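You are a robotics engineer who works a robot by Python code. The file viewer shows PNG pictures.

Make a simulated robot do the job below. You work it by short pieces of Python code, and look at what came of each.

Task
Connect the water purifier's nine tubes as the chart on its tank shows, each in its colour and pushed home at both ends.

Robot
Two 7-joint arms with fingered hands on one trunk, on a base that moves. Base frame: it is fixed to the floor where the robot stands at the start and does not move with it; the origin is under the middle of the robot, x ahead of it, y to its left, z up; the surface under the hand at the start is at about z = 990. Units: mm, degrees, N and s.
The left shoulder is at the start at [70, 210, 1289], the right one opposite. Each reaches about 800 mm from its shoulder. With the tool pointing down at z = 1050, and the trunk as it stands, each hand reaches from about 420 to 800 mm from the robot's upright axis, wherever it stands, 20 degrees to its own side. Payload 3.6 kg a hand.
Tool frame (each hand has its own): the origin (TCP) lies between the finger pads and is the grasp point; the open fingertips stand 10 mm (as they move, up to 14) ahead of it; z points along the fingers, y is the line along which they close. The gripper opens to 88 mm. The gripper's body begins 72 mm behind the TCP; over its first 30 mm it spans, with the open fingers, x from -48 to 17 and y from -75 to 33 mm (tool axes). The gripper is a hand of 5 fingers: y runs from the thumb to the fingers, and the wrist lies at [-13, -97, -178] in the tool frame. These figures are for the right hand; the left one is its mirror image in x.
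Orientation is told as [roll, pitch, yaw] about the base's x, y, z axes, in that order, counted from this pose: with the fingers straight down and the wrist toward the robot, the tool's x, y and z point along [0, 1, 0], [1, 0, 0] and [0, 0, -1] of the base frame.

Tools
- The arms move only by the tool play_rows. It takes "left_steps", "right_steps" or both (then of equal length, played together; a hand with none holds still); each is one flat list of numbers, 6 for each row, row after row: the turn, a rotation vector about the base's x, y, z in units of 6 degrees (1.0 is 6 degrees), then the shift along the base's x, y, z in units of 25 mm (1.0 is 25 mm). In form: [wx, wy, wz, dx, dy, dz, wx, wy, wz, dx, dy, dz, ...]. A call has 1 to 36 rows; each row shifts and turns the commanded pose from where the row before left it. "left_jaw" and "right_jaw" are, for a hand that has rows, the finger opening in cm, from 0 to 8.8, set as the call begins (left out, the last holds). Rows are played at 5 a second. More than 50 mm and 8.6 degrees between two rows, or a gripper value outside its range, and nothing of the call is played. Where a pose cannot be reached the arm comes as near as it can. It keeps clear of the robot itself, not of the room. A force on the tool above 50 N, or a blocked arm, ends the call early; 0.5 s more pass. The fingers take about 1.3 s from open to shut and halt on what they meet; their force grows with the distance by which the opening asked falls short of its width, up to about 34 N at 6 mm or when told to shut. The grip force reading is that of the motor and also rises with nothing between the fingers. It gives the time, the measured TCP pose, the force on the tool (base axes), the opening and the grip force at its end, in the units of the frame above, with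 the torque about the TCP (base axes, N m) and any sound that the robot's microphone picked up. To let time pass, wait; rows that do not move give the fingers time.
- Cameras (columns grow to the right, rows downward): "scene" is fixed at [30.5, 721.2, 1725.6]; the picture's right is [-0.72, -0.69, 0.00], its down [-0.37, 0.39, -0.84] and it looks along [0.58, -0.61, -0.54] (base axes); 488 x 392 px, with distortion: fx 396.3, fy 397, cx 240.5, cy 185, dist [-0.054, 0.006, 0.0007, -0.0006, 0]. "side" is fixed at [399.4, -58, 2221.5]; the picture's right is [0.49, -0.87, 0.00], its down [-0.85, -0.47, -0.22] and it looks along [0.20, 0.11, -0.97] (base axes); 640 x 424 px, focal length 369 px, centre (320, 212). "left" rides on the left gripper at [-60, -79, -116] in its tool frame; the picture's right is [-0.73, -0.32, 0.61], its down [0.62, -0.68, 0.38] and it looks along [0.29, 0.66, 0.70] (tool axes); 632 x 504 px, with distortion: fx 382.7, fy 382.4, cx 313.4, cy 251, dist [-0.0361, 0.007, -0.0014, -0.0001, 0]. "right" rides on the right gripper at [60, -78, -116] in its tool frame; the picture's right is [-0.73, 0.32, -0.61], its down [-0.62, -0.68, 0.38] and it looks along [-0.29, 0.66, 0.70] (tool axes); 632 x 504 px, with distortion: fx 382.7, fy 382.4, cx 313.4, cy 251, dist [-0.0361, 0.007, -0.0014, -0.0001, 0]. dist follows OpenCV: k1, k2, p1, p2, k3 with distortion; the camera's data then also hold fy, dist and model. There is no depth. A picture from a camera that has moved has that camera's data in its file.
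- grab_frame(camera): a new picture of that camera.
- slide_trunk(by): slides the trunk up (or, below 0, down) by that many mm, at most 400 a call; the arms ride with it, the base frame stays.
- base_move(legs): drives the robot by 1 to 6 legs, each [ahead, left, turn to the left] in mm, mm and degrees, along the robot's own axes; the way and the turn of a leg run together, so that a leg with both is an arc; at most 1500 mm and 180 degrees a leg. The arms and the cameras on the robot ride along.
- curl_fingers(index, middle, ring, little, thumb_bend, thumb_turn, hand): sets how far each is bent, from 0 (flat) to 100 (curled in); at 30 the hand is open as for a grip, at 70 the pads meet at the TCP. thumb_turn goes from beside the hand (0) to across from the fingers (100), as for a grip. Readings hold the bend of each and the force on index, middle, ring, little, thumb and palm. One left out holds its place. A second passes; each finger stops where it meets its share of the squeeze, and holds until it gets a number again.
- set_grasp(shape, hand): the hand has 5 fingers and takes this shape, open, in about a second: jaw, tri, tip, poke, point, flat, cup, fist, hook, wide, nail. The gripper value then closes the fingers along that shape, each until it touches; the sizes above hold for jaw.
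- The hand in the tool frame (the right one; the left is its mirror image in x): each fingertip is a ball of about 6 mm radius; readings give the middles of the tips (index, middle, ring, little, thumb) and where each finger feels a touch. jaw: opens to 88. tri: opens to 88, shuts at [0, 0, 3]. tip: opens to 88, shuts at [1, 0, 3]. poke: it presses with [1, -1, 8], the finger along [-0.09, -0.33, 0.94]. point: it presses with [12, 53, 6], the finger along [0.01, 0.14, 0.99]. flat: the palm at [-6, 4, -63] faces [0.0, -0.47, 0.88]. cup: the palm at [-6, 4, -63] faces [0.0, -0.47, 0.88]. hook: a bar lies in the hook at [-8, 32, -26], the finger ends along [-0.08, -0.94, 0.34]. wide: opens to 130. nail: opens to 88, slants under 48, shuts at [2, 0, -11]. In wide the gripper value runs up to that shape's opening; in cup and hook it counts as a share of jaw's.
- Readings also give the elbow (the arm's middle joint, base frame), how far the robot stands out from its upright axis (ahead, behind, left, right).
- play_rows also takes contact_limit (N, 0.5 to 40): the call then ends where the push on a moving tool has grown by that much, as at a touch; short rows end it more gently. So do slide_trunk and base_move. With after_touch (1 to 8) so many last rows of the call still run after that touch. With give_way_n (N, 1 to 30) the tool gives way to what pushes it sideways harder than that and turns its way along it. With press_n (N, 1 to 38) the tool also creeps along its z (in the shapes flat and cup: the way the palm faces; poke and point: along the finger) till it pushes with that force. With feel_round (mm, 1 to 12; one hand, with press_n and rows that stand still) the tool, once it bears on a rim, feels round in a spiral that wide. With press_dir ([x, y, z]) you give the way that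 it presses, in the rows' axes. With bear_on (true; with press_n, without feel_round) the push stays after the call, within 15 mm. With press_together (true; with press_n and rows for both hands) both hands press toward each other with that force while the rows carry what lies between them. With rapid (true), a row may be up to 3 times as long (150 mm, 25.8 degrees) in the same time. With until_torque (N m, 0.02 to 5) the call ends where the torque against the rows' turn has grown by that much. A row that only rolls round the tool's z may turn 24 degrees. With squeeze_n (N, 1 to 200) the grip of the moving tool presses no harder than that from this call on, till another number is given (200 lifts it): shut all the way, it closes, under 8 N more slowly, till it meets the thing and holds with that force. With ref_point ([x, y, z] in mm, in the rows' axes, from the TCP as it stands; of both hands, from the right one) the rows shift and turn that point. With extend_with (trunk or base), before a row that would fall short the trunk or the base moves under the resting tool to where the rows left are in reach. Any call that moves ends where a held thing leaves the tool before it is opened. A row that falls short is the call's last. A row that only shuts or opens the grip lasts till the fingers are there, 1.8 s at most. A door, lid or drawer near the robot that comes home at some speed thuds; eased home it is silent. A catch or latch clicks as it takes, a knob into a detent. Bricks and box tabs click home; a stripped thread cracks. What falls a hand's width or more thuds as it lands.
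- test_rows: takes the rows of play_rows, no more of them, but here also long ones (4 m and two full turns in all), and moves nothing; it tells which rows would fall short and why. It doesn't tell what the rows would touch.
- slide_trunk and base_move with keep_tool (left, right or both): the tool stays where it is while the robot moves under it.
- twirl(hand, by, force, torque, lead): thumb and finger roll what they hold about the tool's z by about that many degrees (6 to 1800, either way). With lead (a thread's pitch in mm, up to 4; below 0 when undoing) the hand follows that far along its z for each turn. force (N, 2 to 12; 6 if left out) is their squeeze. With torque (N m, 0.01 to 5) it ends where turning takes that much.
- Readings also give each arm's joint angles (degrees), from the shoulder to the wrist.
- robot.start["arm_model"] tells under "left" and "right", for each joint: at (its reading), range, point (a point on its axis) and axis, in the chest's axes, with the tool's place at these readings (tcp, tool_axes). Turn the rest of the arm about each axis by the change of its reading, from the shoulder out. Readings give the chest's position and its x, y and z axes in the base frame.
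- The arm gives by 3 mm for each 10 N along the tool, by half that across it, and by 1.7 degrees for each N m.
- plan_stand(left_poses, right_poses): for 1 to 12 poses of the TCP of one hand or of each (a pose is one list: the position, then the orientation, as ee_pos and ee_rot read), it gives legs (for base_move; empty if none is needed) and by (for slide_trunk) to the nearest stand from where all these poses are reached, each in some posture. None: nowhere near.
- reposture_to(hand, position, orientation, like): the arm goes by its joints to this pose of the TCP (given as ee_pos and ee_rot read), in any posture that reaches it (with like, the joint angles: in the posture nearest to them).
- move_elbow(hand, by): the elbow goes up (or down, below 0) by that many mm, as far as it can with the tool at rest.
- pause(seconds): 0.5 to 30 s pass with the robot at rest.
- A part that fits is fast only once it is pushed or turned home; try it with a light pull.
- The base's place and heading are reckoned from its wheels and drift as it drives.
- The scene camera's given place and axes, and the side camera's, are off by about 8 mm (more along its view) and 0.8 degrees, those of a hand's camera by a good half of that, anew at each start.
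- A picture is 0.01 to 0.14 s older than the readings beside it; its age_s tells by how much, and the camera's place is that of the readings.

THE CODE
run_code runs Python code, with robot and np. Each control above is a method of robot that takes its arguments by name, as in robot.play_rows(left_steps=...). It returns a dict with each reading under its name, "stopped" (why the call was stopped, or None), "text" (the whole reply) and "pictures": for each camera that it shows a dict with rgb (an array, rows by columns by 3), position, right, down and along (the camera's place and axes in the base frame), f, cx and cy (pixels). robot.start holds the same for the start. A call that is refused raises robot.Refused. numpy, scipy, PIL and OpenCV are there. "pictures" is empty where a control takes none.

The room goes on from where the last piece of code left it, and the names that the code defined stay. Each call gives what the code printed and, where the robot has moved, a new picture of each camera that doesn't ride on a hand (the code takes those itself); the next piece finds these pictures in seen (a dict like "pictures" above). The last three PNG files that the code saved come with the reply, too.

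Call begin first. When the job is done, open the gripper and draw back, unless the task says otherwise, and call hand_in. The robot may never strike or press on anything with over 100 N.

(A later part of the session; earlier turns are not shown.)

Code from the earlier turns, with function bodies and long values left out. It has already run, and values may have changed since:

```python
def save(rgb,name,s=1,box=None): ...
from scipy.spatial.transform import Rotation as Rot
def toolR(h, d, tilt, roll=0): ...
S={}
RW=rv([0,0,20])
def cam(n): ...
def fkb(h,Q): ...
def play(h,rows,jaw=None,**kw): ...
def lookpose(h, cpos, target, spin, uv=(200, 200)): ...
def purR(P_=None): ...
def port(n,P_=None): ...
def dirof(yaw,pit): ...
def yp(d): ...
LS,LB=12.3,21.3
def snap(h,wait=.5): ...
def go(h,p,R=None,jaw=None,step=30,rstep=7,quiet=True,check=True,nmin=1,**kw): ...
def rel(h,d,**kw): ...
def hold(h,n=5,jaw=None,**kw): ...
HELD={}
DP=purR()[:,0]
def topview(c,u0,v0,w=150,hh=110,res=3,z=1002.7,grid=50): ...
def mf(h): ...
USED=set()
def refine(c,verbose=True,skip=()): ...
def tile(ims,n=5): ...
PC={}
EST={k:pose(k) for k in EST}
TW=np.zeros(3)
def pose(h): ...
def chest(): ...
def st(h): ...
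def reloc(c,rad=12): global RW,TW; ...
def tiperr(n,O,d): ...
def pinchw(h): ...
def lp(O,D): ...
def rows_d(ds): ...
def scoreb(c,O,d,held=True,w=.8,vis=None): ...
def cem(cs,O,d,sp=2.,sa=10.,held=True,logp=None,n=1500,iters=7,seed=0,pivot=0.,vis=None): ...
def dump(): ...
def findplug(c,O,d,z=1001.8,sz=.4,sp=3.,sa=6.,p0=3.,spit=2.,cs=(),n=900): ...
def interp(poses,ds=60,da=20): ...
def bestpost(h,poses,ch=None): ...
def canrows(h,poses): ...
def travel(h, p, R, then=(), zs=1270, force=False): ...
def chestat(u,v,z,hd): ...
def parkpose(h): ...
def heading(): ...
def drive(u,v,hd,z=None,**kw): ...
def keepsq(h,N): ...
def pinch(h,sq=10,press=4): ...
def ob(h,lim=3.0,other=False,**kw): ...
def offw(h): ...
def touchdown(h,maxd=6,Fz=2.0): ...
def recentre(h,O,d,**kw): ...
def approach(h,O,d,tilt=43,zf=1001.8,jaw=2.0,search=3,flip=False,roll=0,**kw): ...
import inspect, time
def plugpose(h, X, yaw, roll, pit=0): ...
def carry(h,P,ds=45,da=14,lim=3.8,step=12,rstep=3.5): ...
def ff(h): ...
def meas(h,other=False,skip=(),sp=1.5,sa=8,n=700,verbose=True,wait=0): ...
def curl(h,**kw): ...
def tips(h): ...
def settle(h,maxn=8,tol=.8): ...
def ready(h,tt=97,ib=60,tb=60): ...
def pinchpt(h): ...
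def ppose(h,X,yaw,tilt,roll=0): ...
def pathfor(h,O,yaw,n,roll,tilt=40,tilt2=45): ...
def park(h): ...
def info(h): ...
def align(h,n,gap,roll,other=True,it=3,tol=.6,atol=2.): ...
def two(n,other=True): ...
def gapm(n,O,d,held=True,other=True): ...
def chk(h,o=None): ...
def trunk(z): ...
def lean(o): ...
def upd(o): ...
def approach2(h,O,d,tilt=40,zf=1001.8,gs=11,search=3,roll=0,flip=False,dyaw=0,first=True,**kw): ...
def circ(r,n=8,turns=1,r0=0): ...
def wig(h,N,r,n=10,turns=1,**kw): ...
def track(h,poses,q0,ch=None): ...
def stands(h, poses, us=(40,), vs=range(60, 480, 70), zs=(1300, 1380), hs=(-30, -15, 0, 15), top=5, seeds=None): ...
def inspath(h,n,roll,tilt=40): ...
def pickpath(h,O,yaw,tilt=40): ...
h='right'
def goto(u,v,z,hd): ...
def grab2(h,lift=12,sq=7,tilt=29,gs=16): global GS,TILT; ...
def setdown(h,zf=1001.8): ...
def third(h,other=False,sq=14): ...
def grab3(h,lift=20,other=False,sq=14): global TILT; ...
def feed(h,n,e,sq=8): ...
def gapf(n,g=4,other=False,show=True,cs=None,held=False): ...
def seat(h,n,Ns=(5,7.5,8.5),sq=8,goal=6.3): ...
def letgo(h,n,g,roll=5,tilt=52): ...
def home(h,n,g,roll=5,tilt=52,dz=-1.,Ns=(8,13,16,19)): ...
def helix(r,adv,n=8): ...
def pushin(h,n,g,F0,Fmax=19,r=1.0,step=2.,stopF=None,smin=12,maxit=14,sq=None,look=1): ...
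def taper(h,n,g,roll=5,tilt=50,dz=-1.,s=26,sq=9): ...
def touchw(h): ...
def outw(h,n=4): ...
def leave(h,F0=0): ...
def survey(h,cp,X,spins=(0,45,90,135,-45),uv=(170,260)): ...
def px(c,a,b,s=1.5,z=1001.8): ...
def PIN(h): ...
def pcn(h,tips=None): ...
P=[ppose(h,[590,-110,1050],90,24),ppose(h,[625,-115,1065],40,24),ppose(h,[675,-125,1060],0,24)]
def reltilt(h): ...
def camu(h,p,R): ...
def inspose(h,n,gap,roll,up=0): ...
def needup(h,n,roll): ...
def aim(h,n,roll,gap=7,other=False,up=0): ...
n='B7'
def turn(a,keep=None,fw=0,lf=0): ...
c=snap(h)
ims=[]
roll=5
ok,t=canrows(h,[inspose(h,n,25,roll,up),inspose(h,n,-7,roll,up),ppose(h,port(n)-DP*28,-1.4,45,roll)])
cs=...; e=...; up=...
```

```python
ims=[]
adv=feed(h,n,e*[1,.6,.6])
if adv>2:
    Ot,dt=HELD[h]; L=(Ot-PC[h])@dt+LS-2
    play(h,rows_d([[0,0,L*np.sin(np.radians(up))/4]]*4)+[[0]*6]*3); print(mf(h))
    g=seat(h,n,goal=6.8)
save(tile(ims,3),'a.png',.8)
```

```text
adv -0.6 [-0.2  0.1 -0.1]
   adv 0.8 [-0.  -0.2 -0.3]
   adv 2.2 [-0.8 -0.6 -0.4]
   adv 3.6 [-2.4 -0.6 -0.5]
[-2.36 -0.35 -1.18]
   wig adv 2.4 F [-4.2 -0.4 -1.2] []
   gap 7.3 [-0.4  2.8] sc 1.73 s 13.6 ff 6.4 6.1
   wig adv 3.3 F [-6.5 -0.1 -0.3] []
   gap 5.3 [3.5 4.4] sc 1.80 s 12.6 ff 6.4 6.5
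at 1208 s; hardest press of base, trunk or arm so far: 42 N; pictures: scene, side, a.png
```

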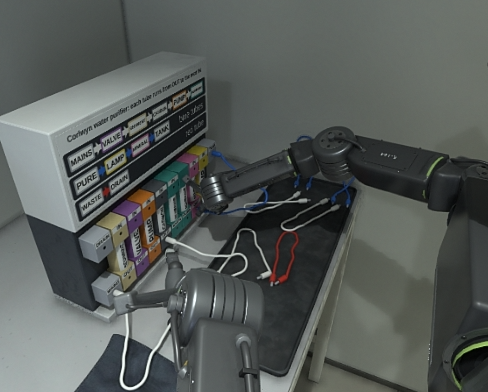

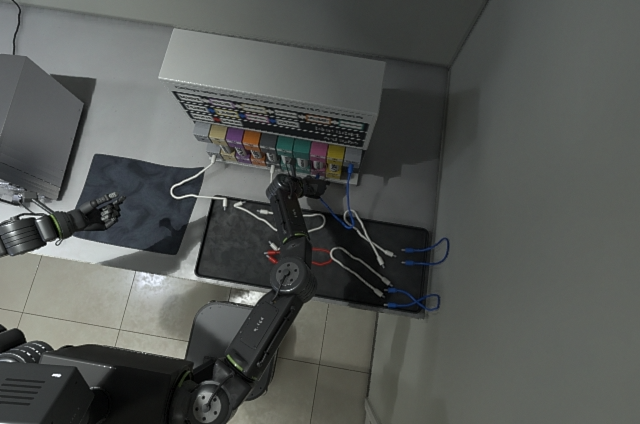

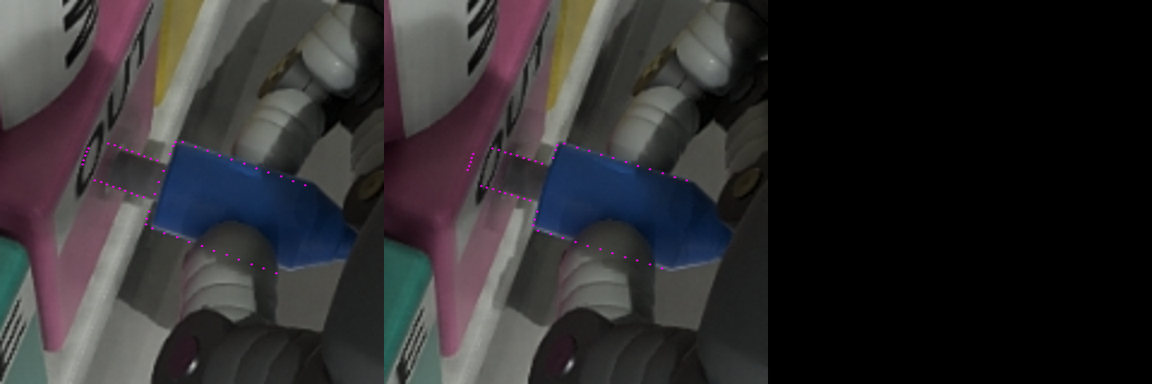

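```python
def letgo(h,n,g,roll=5,tilt=38):
    f=max(0,-mf(h)@DP); play(h,rows_d([-DP*f*.5/3]*3)+[[0]*6]*2); hold(h,5,jaw=2.2); EST[h]=pose(h)
    p=EST[h][0]-DP*10+[0,0,8]
    for k in range(2):
        if np.linalg.norm(EST[h][0]-p)>4: go(h,p,step=5,contact_limit=5)
    p,R=ppose(h,port(n)-DP*(g+30),-1.4,tilt,roll); go(h,p+[0,0,9],R,step=6,rstep=3); hold(h,2)
    return gapf(n,g)
def taper(h,n,g,roll=5,tilt=38,s=25.5,sq=10,dz=-1.5):
    O,d=S['plug']; X=O-d*s; X0=port(n)-DP*(g+s); X=(X+X0)/2+[0,0,dz]
    p,R=ppose(h,X,-1.4,tilt,roll); go(h,p,R,step=3,contact_limit=3)
    for k in range(2):
        hold(h,3); F0=mf(h); hold(h,7,jaw=0,squeeze_n=sq); w=outw(h); hold(h,3); info(h); print('   out',w,'F',np.round(mf(h)-F0,1))
        if w is not None and -3.5<w<1.2 or k: break
        hold(h,4,jaw=2.0); rel(h,[0,0,-np.clip((w if w is not None else 3)*.6+.7,-2.5,3)],step=2)
    return F0
ims=[]; g=letgo(h,n,g); F0=taper(h,n,g); g=gapf(n,g,held=True)
g,ok=pushin(h,n,g,F0,sq=11); info(h)
save(tile(ims,5),'a.png',.6)
```

```text
gap 5.5 [1.1 3.4] sc 1.66 s 30.2 ff 0.1 0.0
   bend [74.0, 100.0] [50.0, 100.0] I [3.2, 9.5, -10.2] M [-6.8, -1.7, -48.0] T [2.1, -9.8, -10.8] ff [4.7, 0.1, 4.3] touch [[5.5, 7.0, -8.2], [5.3, -6.2, -6.5]]
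   out 2.1269625087841995 F [-1.1  0.2 -0. ]
   bend [74.0, 100.0] [50.0, 100.0] I [2.9, 9.1, -10.6] M [-6.2, -2.1, -49.1] T [2.2, -9.6, -11.3] ff [8.6, 0.0, 7.8] touch [[3.1, 5.5, -8.9], [5.1, -5.4, -9.1]]
   out 1.6618035799613133 F [-2.1 -0.5 -0.6]
   gap 5.8 [0.4 3.8] sc 1.71 s 25.4 ff 8.6 7.8
  F [-5.4 -1.3 -0.9]   gap 5.7 [0.2 2.9] sc 1.69 s 25.6 ff 11.0 8.6
  F [-7.8 -0.  -0.9]   gap 5.7 [1.1 1.6] sc 1.68 s 25.0 ff 11.6 10.2
  F [-12.6  -0.9  -1.3]   gap 5.7 [0.8 1.2] sc 1.66 s 24.2 ff 12.9 10.9
  F [-16.5  -0.2  -0.9]   gap 5.5 [1.5 2.7] sc 1.66 s 24.5 ff 14.2 12.1
  F [-19.   -0.6  -0.9]   gap 5.4 [1.4 2.1] sc 1.67 s 23.9 ff 14.9 12.5
   bend [75.0, 100.0] [50.0, 100.0] I [2.6, 8.0, -12.1] M [-6.2, -2.1, -49.1] T [-1.7, -9.4, -12.2] ff [14.9, 0.0, 12.5] touch [[4.3, 6.3, -11.3], [0.6, -6.5, -11.7]]
at 1243 s; hardest press of base, trunk or arm so far: 42 N; pictures: scene, side, a.png
```

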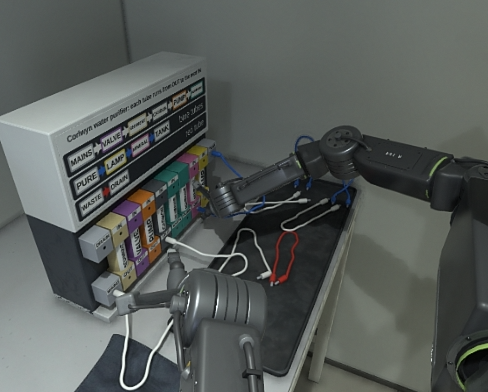

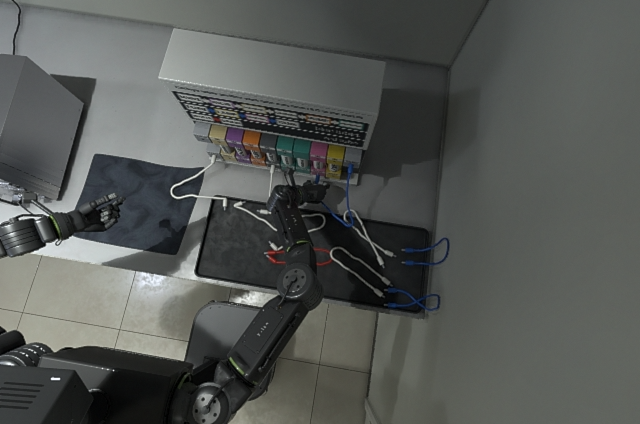

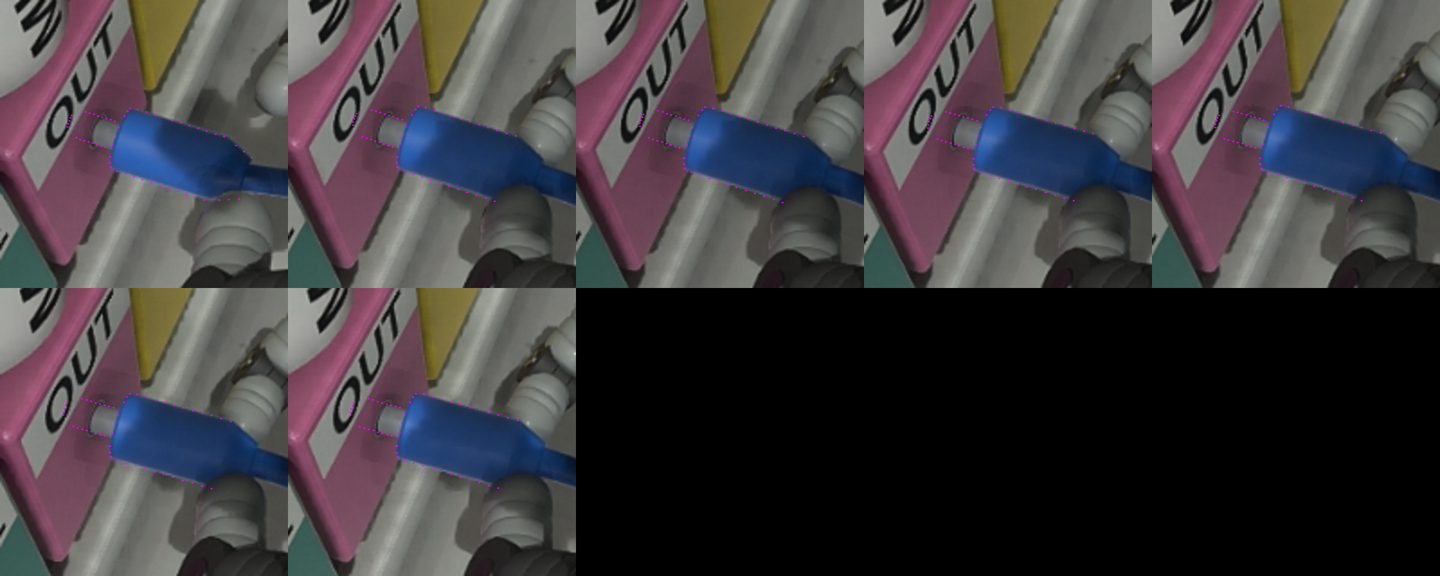

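```python
ims=[]
play(h,rows_d([-DP*1+[0,0,.8]]*3)+[[0]*6]*3); print(mf(h)-F0); g=gapf(n,g,held=True)
for k in range(3):
    o=wig(h,15,2.0,n=12); g=gapf(n,g if 'heard' not in o else .5,held=True)
    if 'heard' in o or S['s']<18: break
    O,d=S['plug']; a=yp(purR().T@d); lat=np.clip(np.radians(a)*30*.7,-1.2,1.2); play(h,rows_d([[0,lat[0],lat[1]]])+[[0]*6])
save(tile(ims,4),'a.png',.7)
```

```text
[-14.68  -0.08  -0.63]
   gap 5.5 [1.8 1.8] sc 1.65 s 24.5 ff 12.9 10.8
   wig adv 1.0 F [-15.2  -0.3   0.2] []
   gap 4.2 [2.6 2. ] sc 1.65 s 24.7 ff 14.3 11.7
HEARD snap
   wig adv 3.7 F [-14.2   0.1  -0.1] []
   gap -4.6 [0.6 1.5] sc 1.56 s 28.6 ff 13.6 11.6
at 1252 s; hardest press of base, trunk or arm so far: 42 N; pictures: scene, side, a.png
```

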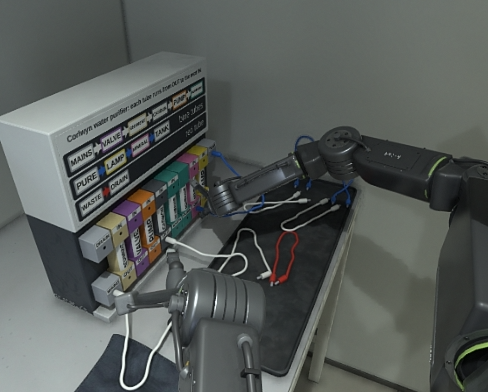

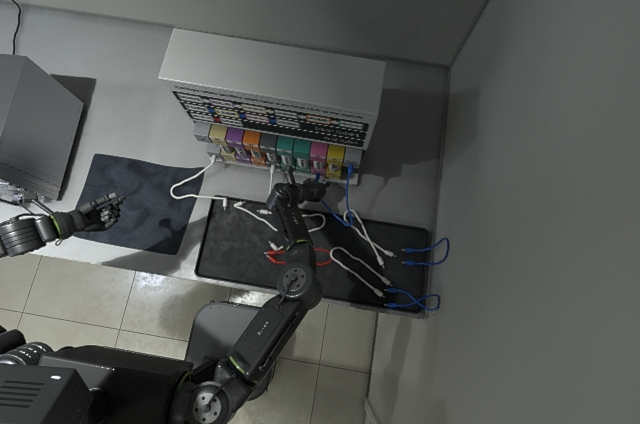

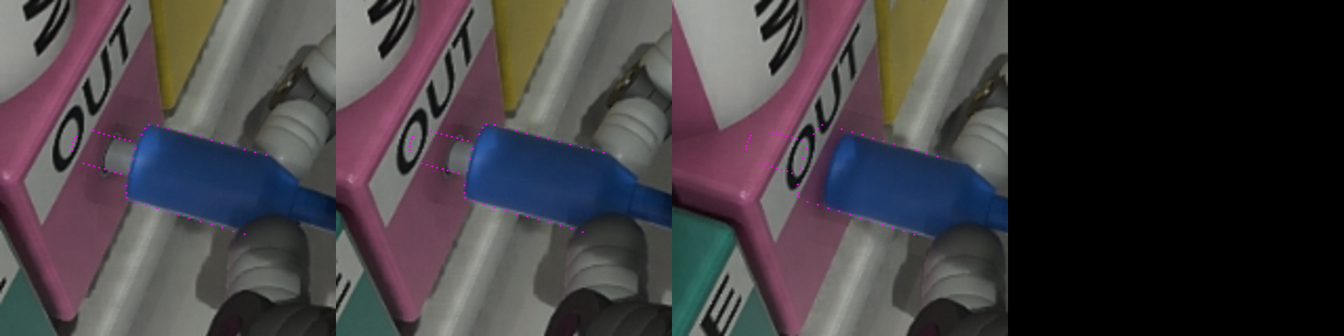

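```python
USED.add('B7')
exec(inspect.getsource(gapf).replace("/3)**2","/3)**2-.2*np.clip((O-port(n))@DP,0,9)**2"))
def pushhome(h,n,g,Ns=(8,13,15,15,17,17,19)):
    snapd=False
    for N in Ns:
        o=wig(h,N,1.5 if N<10 else 2.0,n=10,squeeze_n=11); snapd='snap' in str(o.get('heard','')); g=gapf(n,.5 if snapd else g,held=True); f=purR().T@mf(h)
        if snapd or o['stopped'] or S['s']<17 or np.hypot(f[1],f[2])>4: break
        a=yp(purR().T@S['plug'][1]); lat=np.clip(np.radians(a)*30*.6,-1.,1.); play(h,rows_d([[0,lat[0],lat[1]]])+[[0]*6])
    print('HOME' if snapd else 'NOT HOME',n,'gap %.1f'%g)
    if snapd: USED.add(n)
    return g,snapd
def leave(h,F0=0):
    f=max(0,-(mf(h)-F0)@DP); play(h,rows_d([-DP*f*.6/4]*4)+[[0]*6]*2); hold(h,5,jaw=2.2,squeeze_n=20); EST[h]=pose(h)
    p=EST[h][0]-DP*10+[0,0,22]
    for k in range(2):
        if np.linalg.norm(EST[h][0]-p)>5: go(h,p,step=8,contact_limit=6)
leave(h,F0); ims=[]; gapf(n,0)
rel(h,[-30,10,60],step=20); rel(h,[-70,0,110],step=30)
c=survey(h,[450,-250,1330],[500,-420,1020],spins=(0,45,-45,90,135)); save(c['rgb'],'b.png',1.5); save(topview(c,500,-380,170,170,3.5),'a.png'); save(ims[-1],'c.png')
```

```text
gap -0.2 [0.3 1.6] sc 1.64 s 36.2 ff 0.0 0.0
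Traceback (most recent call last):
  File "code184", line 19, in <module>
    c=survey(h,[450,-250,1330],[500,-420,1020],spins=(0,45,-45,90,135)); save(c['rgb'],'b.png',1.5); save(topview(c,500,-380,170,170,3.5),'a.png'); save(ims[-1],'c.png')
  File "code162", line 11, in survey
    else: raise RuntimeError('no view')
          ^^^^^^^^^^^^^^^^^^^^^^^^^^^^^
RuntimeError: no view
at 1260 s; hardest press of base, trunk or arm so far: 42 N; pictures: scene, side
```

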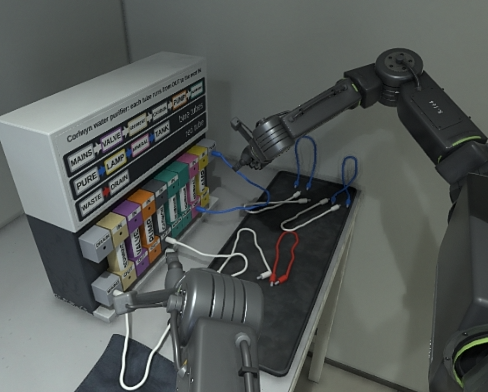

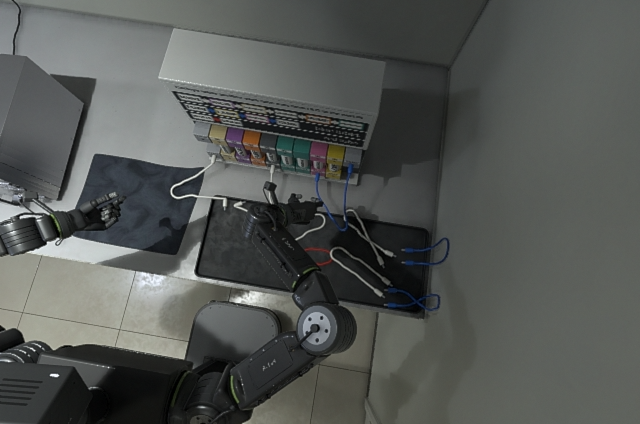

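```python
park('right'); st('right'); st('left')
print(canrows('right',[(parkpose('right')[0]+[0,0,0],parkpose('right')[1])]))
drive(40,130,-30,1340,contact_limit=15); st('right'); st('left')
for hh in ('right','left'):
    c=snap(hh); reloc(c)
save(np.hstack([cam('left')['rgb'],cam('right')['rgb']]),'a.png',1.2)
```

```text
repost right hand would fall short: row 9, 10, 11, 12 (row 9: joint 6, 7 at its end (1 is at the shoulder);
right p [ 517.45   67.56 1340.  ] q [ 93.  71. -77. 134. -97.  51.  24.] elb [ 228. -290. 1377.] F [-0.32 -0.31  0.4 ] open 22.0 grip 0.1
right p [ 517.45   67.56 1340.  ] q [ 93.  71. -77. 134. -97.  51.  24.] elb [ 228. -290. 1377.] F [-0.32 -0.31  0.4 ] open 22.0 grip 0.1
left p [ 516.36  326.93 1340.2 ] q [ 103.   72.  -88.  134.   83.  -48. -155.] elb [ 232.  691. 1391.] F [ 0.36  0.72 -1.  ] open 19.2 grip 0.0
(True, 'every row is in reach')
chest [  38.25  131.6  1341.9 ] heading -29.4
right p [ 393.31 -218.83 1317.9 ] q [ 94.  71. -78. 134. -97.  50.  24.] elb [ -33. -389. 1357.] F [-0.24 -0.97  0.1 ] open 22.0 grip 0.0
left p [ 517.57    9.07 1318.3 ] q [ 104.   72.  -89.  134.   83.  -47. -154.] elb [ 444.  469. 1374.] F [ 0.71 -0.68  0.3 ] open 19.2 grip 0.1
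reloc 8 [-0.42  0.25  0.    0.02  0.   -0.06] res 0.05 chest [  38.67  131.98 1341.9 ]
reloc 4 [ 0.09 -0.71  0.33 -0.01 -0.    0.03] res 0.02 chest [  38.66  131.06 1341.9 ]
at 1272 s; hardest press of base, trunk or arm so far: 42 N; pictures: scene, side, a.png
```

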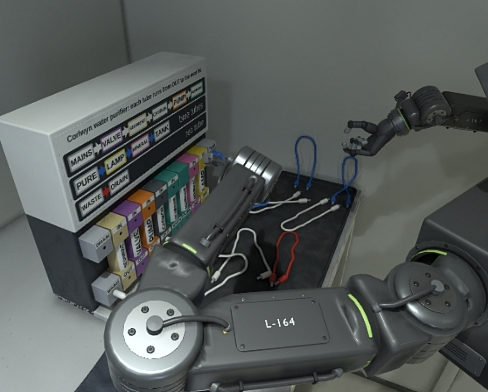

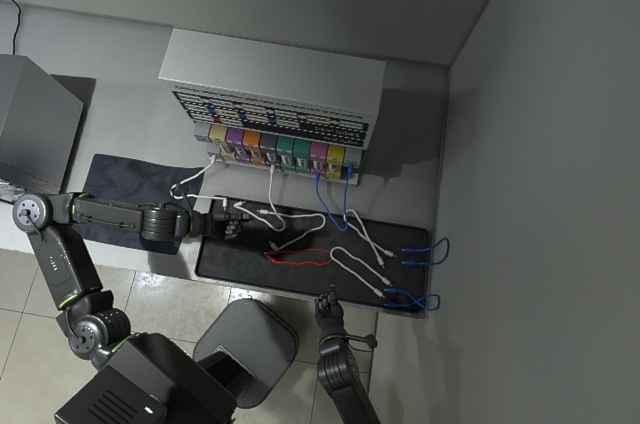

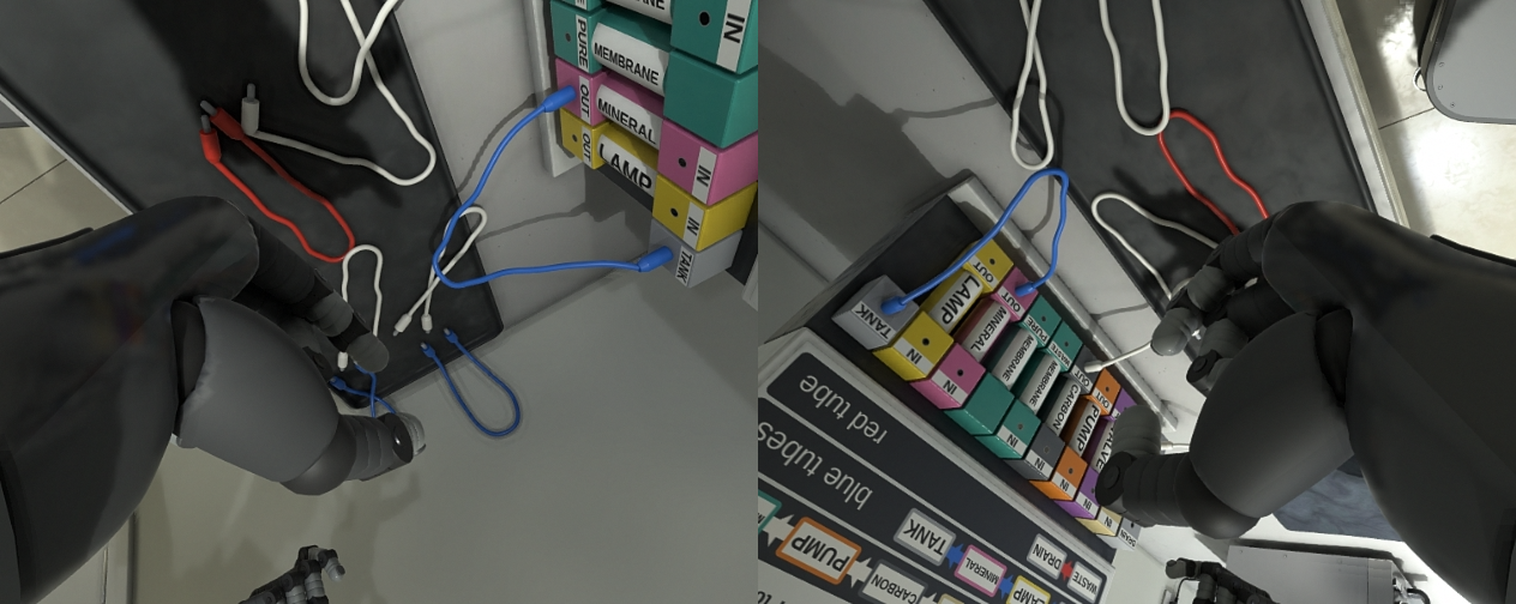

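```python
h='right'
for yw in (60,40,20):
    p,R=ppose(h,[440,-380,1190],yw,0); ok,t=canrows(h,[(p+[-20,60,80],R),(p,R)]); print(yw,t[:200],bestpost(h,[(p,R)])[0])
p,R=lookpose(h,[420,-280,1300],[490,-430,1010],0,uv=(200,260)); print(p,canrows(h,[(p,R)])[1][:200])
p,R=lookpose('left',[430,-250,1300],[490,-430,1010],0,uv=(170,260)); print(p,canrows('left',[(p,R)])[1][:200])
```

```text
60 every row is in reach 27.660051528016126
40 every row is in reach 19.436703074052367
20 every row is in reach 11.479175387186558
[ 403.86 -342.21 1162.12] every row is in reach
[ 496.03 -287.02 1168.06] left hand would fall short: row 6, 8, 10, 12, 14, 16 (row 6: joint 3, 7 at its end (1 is at the shoulder); short by 18.0 mm and 8.0 degrees; another posture of the arm reaches the last pose; with exte
at 1272 s; hardest press of base, trunk or arm so far: 42 N; pictures: scene, side
```

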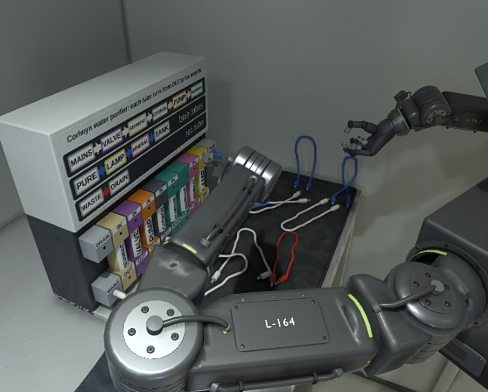

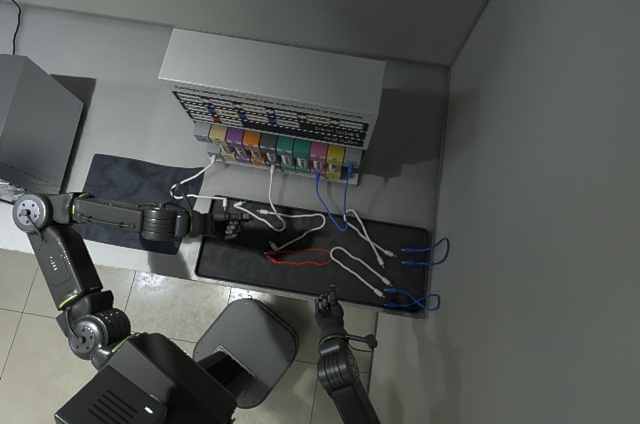

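```python
def elb(h): return RW.T@(np.array(S[h+'_elbow'])-TW)
def links(h):
    cp,cR=chest(); out=fkb(h,np.array([S[h+'_joint angles']],float)); ps=[x for x in out if np.ndim(x)==3 and x.shape[1]==7][0]
    return ps[0]@cR.T+cp
def wallchk(h,lim=-462):
    e=elb(h); w=EST[h][0]+EST[h][1]@np.array([-13 if h=='right' else 13,-97,-178])
    if min(e[1],w[1])<lim: raise RuntimeError('near wall %s %s'%(np.round(e),np.round(w)))
    if h=='left' and e[1]>660 and e[0]>380 and e[2]<1350: raise RuntimeError('near appliance %s'%np.round(e))
def glide(h,P,ds=60,da=20,lim=-462,**kw):
    ok,t=canrows(h,P)
    if not ok: raise RuntimeError(t[:200])
    for p,R in interp([EST[h]]+list(P),ds,da)[1:]:
        go(h,p,R,step=30,rstep=7,check=False,**kw); wallchk(h,lim)
p,R=lookpose(h,[420,-280,1300],[490,-430,1010],0,uv=(200,260))
w,Qs,Es=track(h,interp([EST[h],(p,R)]),[S[h+'_joint angles']]); print(w,np.round(Es[:,0]))
glide(h,[(p,R)]); st(h)
c=snap(h); save(c['rgb'],'b.png',1.5); save(topview(c,490,-380,170,160,3.5),'a.png')
```

```text
[7.94] [[ -35. -391. 1363.]
 [ -22. -392. 1371.]
 [  -3. -390. 1385.]
 [  20. -386. 1407.]
 [  48. -376. 1430.]
 [  82. -363. 1443.]]
right p [ 403.96 -342.58 1162.6 ] q [ 116.   47. -124.  114. -117.   77.  -35.] elb [  78. -368. 1426.] F [ 0.64 -0.87 -0.1 ] open 22.0 grip 0.0
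at 1279 s; hardest press of base, trunk or arm so far: 42 N; pictures: scene, side, b.png, a.png
```

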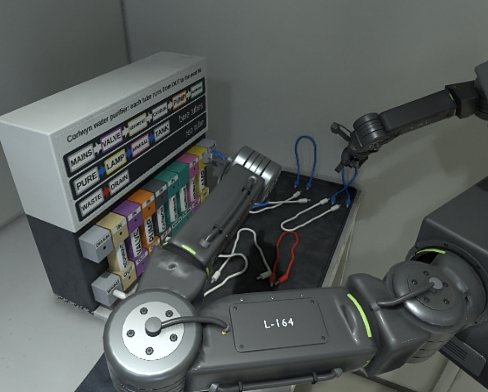

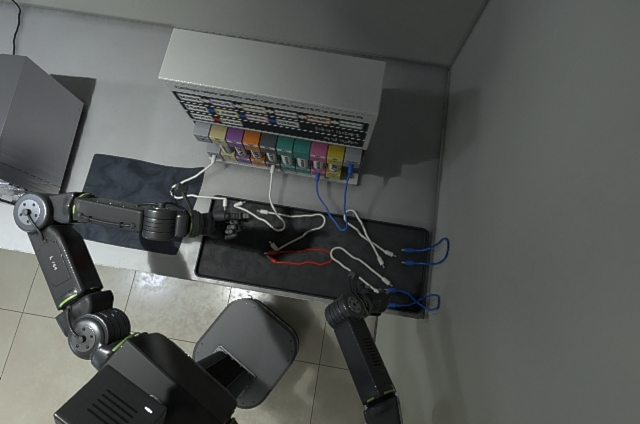

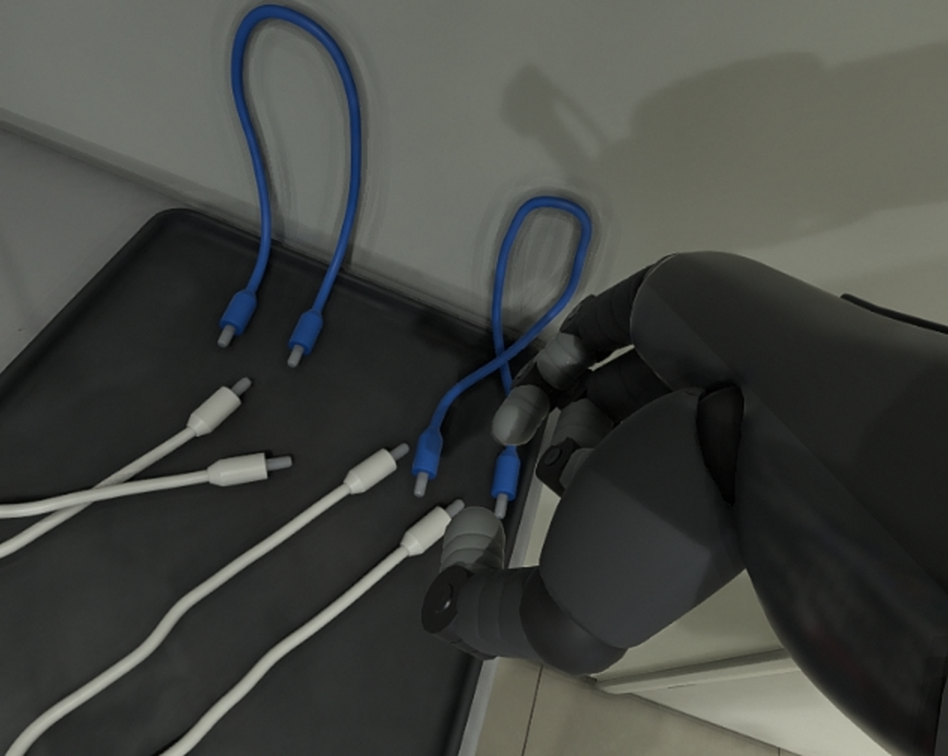

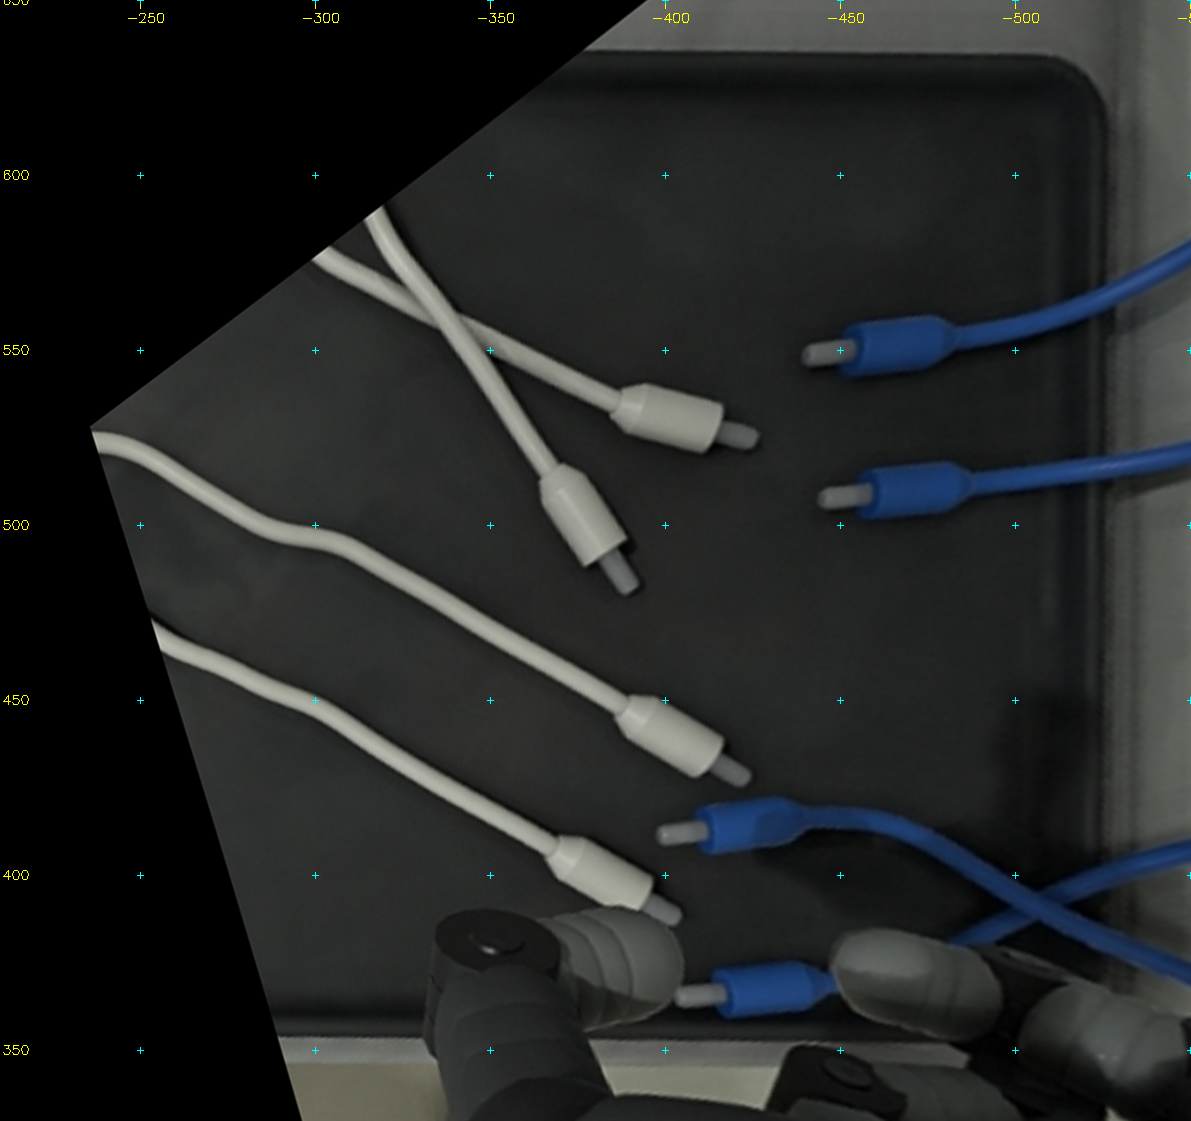

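```python
park('right')
upd(robot.set_grasp(shape='nail',hand='left')); hold('left',5,jaw=2.2,squeeze_n=20)
def inspath(h,n,roll,tilt=32):
    P=port(n); return [ppose(h,P-DP*70,-1.4,tilt,roll),ppose(h,P-DP*19,-1.4,tilt,roll),ppose(h,P-DP*22,-1.4,38,roll)]
def pickpath(h,O,yaw,tilt=28):
    X=np.array(O,float)-14*dirof(yaw,0); return [ppose(h,X+[0,0,110],yaw,tilt),ppose(h,X,yaw,tilt),ppose(h,X+[0,0,110],yaw,tilt)]
kw=dict(vs=(-10,60,130,200),zs=(1290,1370),hs=(-60,-45,-30,-15,0),top=4)
for nm,O_,yw in (('E',[527.5,-414,1002],-108),('F',[492,-383,1002],-149),('G',[434,-413,1002],-120),('H',[394,-393,1002],-118)):
    print(nm,stands('left',interp(pickpath('left',O_,yw),120,25),**kw))
for n in ('B3','B1'):
    for roll in (20,40,60,80): print(n,roll,stands('left',interp(inspath('left',n,roll),120,25),**kw))
```

```text
E [(30, 40, 200, 1290, -60), (29, 40, 60, 1290, -45), (28, 40, -10, 1290, -30), (27, 40, 130, 1290, -60)]
F [(47, 40, 60, 1370, -60), (46, 40, 130, 1370, -60), (45, 40, -10, 1370, -45), (43, 40, 130, 1290, -60)]
G [(32, 40, 200, 1290, -60), (28, 40, 200, 1370, -60), (27, 40, -10, 1290, -30), (26, 40, -10, 1370, -30)]
H [(27, 40, 200, 1290, -60), (24, 40, 200, 1370, -60), (24, 40, 130, 1290, -45), (23, 40, 130, 1370, -45)]
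B3 20 [(15, 40, -10, 1370, 0), (13, 40, -10, 1290, 0), (12, 40, 60, 1370, -15), (12, 40, -10, 1370, -15)]
B3 40 [(28, 40, -10, 1370, 0), (25, 40, 60, 1370, 0), (25, 40, -10, 1370, -15), (24, 40, 60, 1370, -15)]
B3 60 [(41, 40, -10, 1370, -15), (40, 40, -10, 1370, 0), (40, 40, -10, 1370, -30), (39, 40, 60, 1370, -15)]
B3 80 [(47, 40, -10, 1370, 0), (47, 40, -10, 1290, -15), (45, 40, 200, 1290, -15), (45, 40, 130, 1290, -15)]
B1 20 [(18, 40, -10, 1370, 0), (16, 40, 60, 1370, 0), (15, 40, -10, 1290, 0), (14, 40, 130, 1370, 0)]
B1 40 [(31, 40, -10, 1370, 0), (29, 40, 60, 1370, 0), (29, 40, -10, 1370, -15), (29, 40, -10, 1370, -30)]
B1 60 [(44, 40, -10, 1370, -30), (43, 40, 60, 1370, -15), (43, 40, -10, 1370, -15), (41, 40, 60, 1370, -30)]
B1 80 [(51, 40, -10, 1370, -30), (50, 40, 60, 1370, -15), (49, 40, -10, 1370, -15), (46, 40, 60, 1370, -30)]
at 1286 s; hardest press of base, trunk or arm so far: 42 N; pictures: scene, side
```

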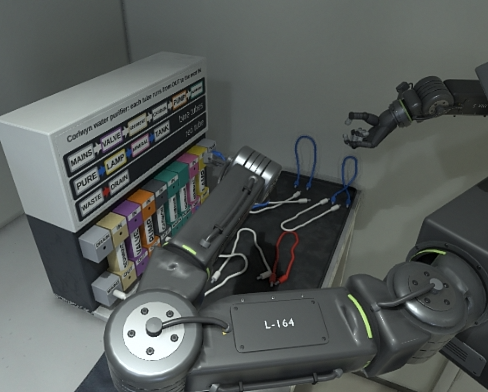

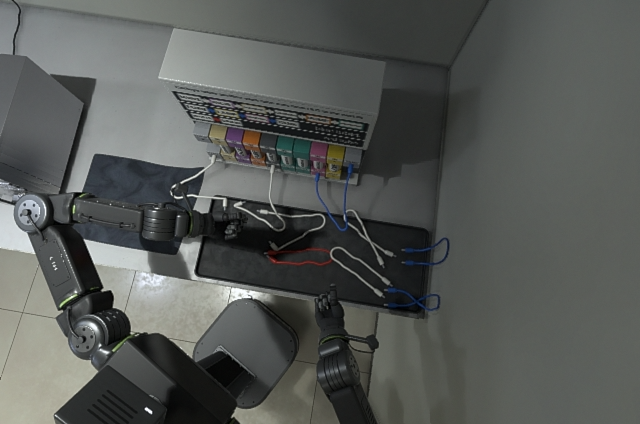

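```python
h='left'
p,R=ppose(h,[590,75,1090],-115,12)
travel(h,p,R,then=[ppose(h,[590,80,1000],-115,12),ppose(h,[520,60,1010],-115,12)]); st(h)
c=snap(h); refine(c); save(c['rgb'],'b.png',1.5); save(topview(c,590,110,170,120,3.5,z=998),'a.png')
```

```text
reposture: left hand would fall short: row 3, 4, 5, 6, 7, 8, 9, 10, 11, 12, 13, 14, 15, 16, 17, 18 (row 3: joint 7 at its end (1 is
  margin 14 [ 123.   66. -109.  125.   78.  -67.   71.] [  70.   60. -103.  124.   24.  -56.   96.]
left p [ 560.86   73.78 1270.9 ] q [ 119.   66. -103.  125.   78.  -69.   71.] elb [ 450.  450. 1409.] F [-0.05  0.44  0.3 ] open 21.4 grip 0.0
left p [ 587.69   76.87 1079.7 ] q [  98.   64. -116.  120.   47.  -48.   84.] elb [ 465.  434. 1349.] F [-1.33 -0.16 -0.4 ] open 21.4 grip 0.1
refine ['B5', 'B6'] [ 0.64 -0.07  1.32 -0.01 -0.03  0.  ] res 0.04
at 1293 s; hardest press of base, trunk or arm so far: 42 N; pictures: scene, side, b.png, a.png
```

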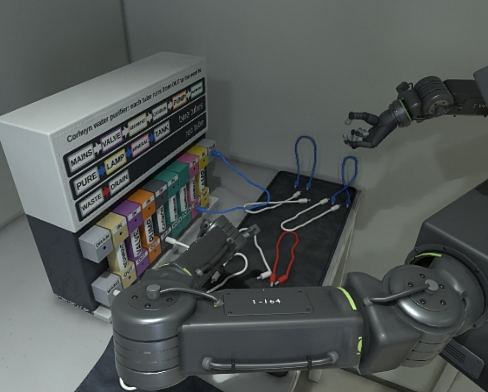

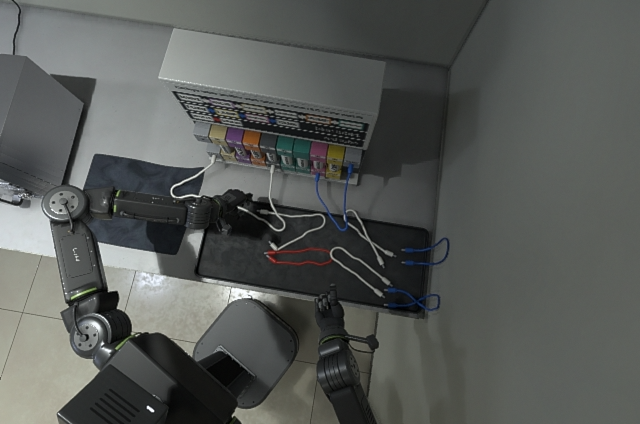

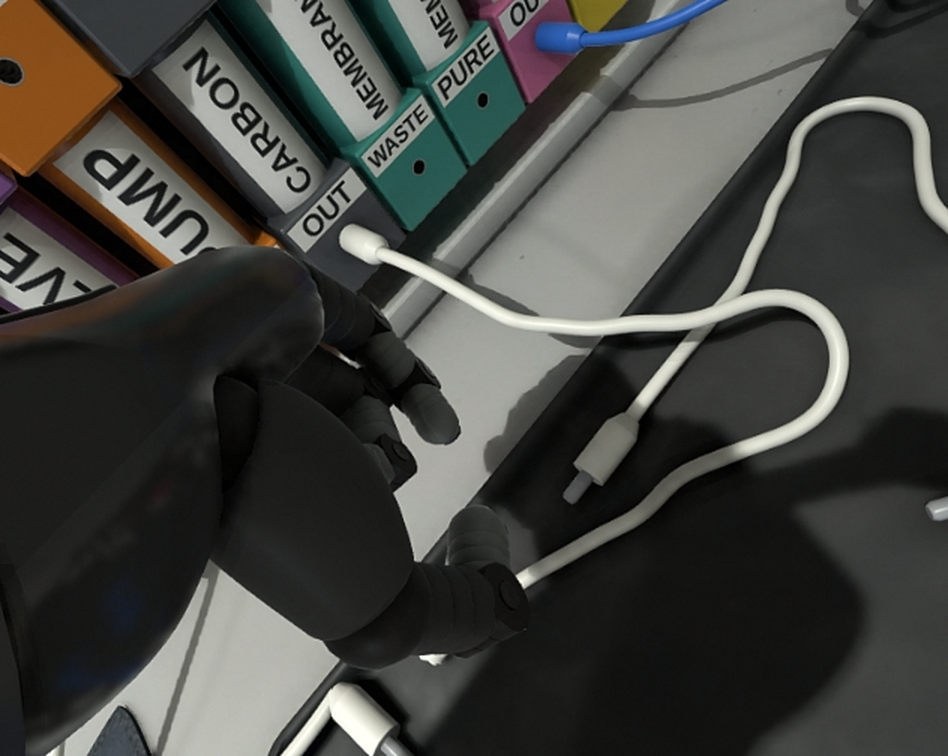

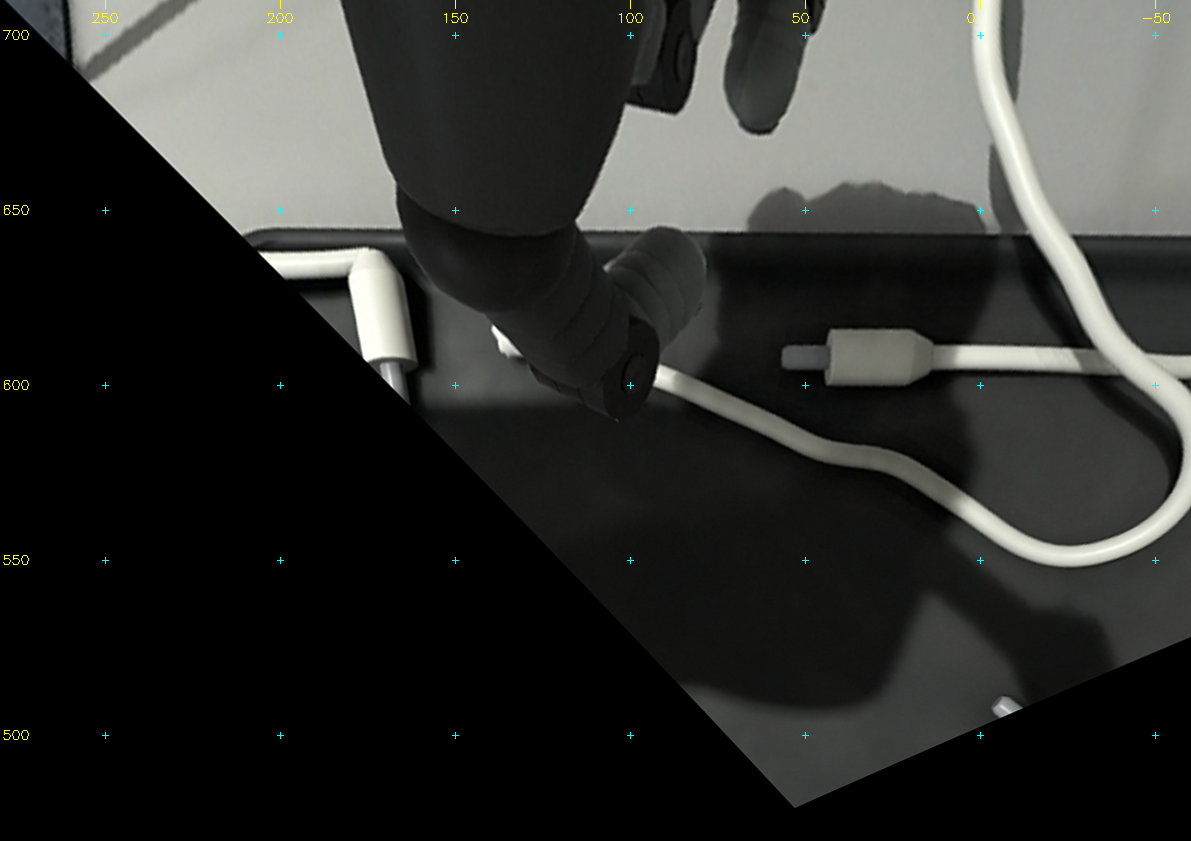

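```python
def pinchtube(h,X,yaw,tilt=8,zf=994.5,jaw=1.7,sq=5):
    hold(h,3,jaw=jaw,squeeze_n=20); p,R=ppose(h,[X[0],X[1],zf+7],yaw,tilt)
    go(h,p+[0,0,22],R,step=20); go(h,p+[0,0,2],R,step=4,contact_limit=3); touchdown(h,Fz=3)
    hold(h,7,jaw=0,squeeze_n=sq); info(h); rel(h,[0,0,8],step=4); info(h); return snap(h,0)
def drop(h,dz=-6,up=35):
    rel(h,[0,0,dz],step=3,contact_limit=3); hold(h,5,jaw=2.2,squeeze_n=20); EST[h]=pose(h); p=EST[h][0]+[0,0,up]
    for k in range(2):
        if np.linalg.norm(EST[h][0]-p)>5: go(h,p,step=8,contact_limit=8)
c=pinchtube(h,[595.5,76],-116); save(c['rgb'],'a.png',4,(200,230,440,430))
```

```text
touch 3.8 [1.1, 0.0, 0.0, 0.0, 2.6, 0.0] [[-1.6, 14.7, -4.9], None, None, None, [0.7, -9.6, -5.6]] z 1001.1
   bend [75.0, 97.0] [50.0, 100.0] I [-2.8, 4.3, -11.0] M [6.7, -3.6, -44.5] T [-2.3, -9.6, -12.4] ff [2.4, 0.1, 1.5] touch [[-2.5, 4.9, -5.2], [0.7, -5.6, -4.3]]
   bend [75.0, 98.0] [50.0, 100.0] I [-3.5, 5.1, -9.5] M [6.8, -2.1, -45.7] T [-1.5, -9.9, -10.8] ff [0.0, 0.1, 0.0] touch []
at 1304 s; hardest press of base, trunk or arm so far: 42 N; pictures: scene, side, a.png
```

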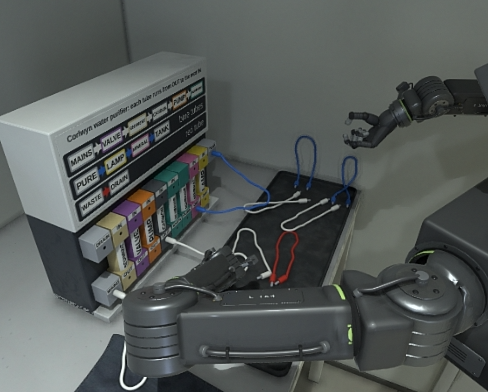

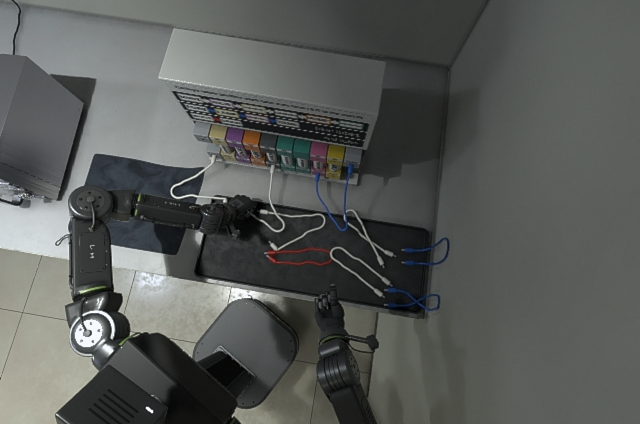

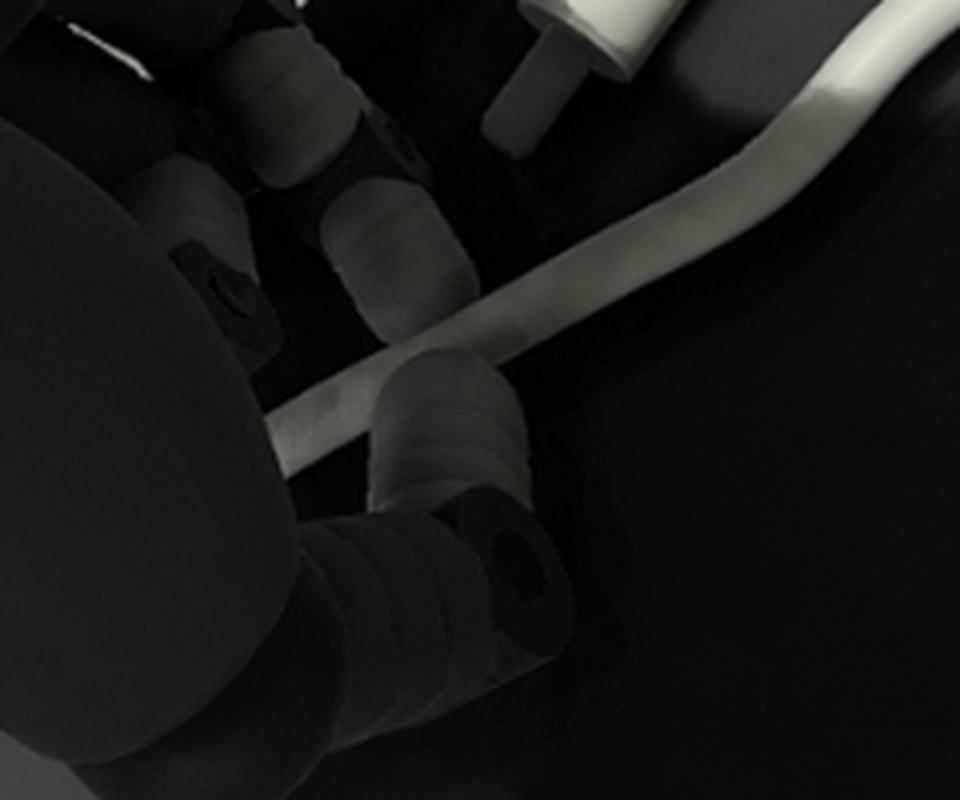

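```python
glide(h,[ppose(h,[540,62,1009],-116,8)]); c=snap(h,0); save(c['rgb'],'a.png',1.5); info(h)
```

```text
bend [75.0, 98.0] [50.0, 100.0] I [-3.5, 5.1, -9.5] M [7.4, -1.1, -45.2] T [-1.5, -9.9, -10.8] ff [0.0, 0.0, 0.0] touch []
at 1305 s; hardest press of base, trunk or arm so far: 42 N; pictures: scene, side, a.png
```

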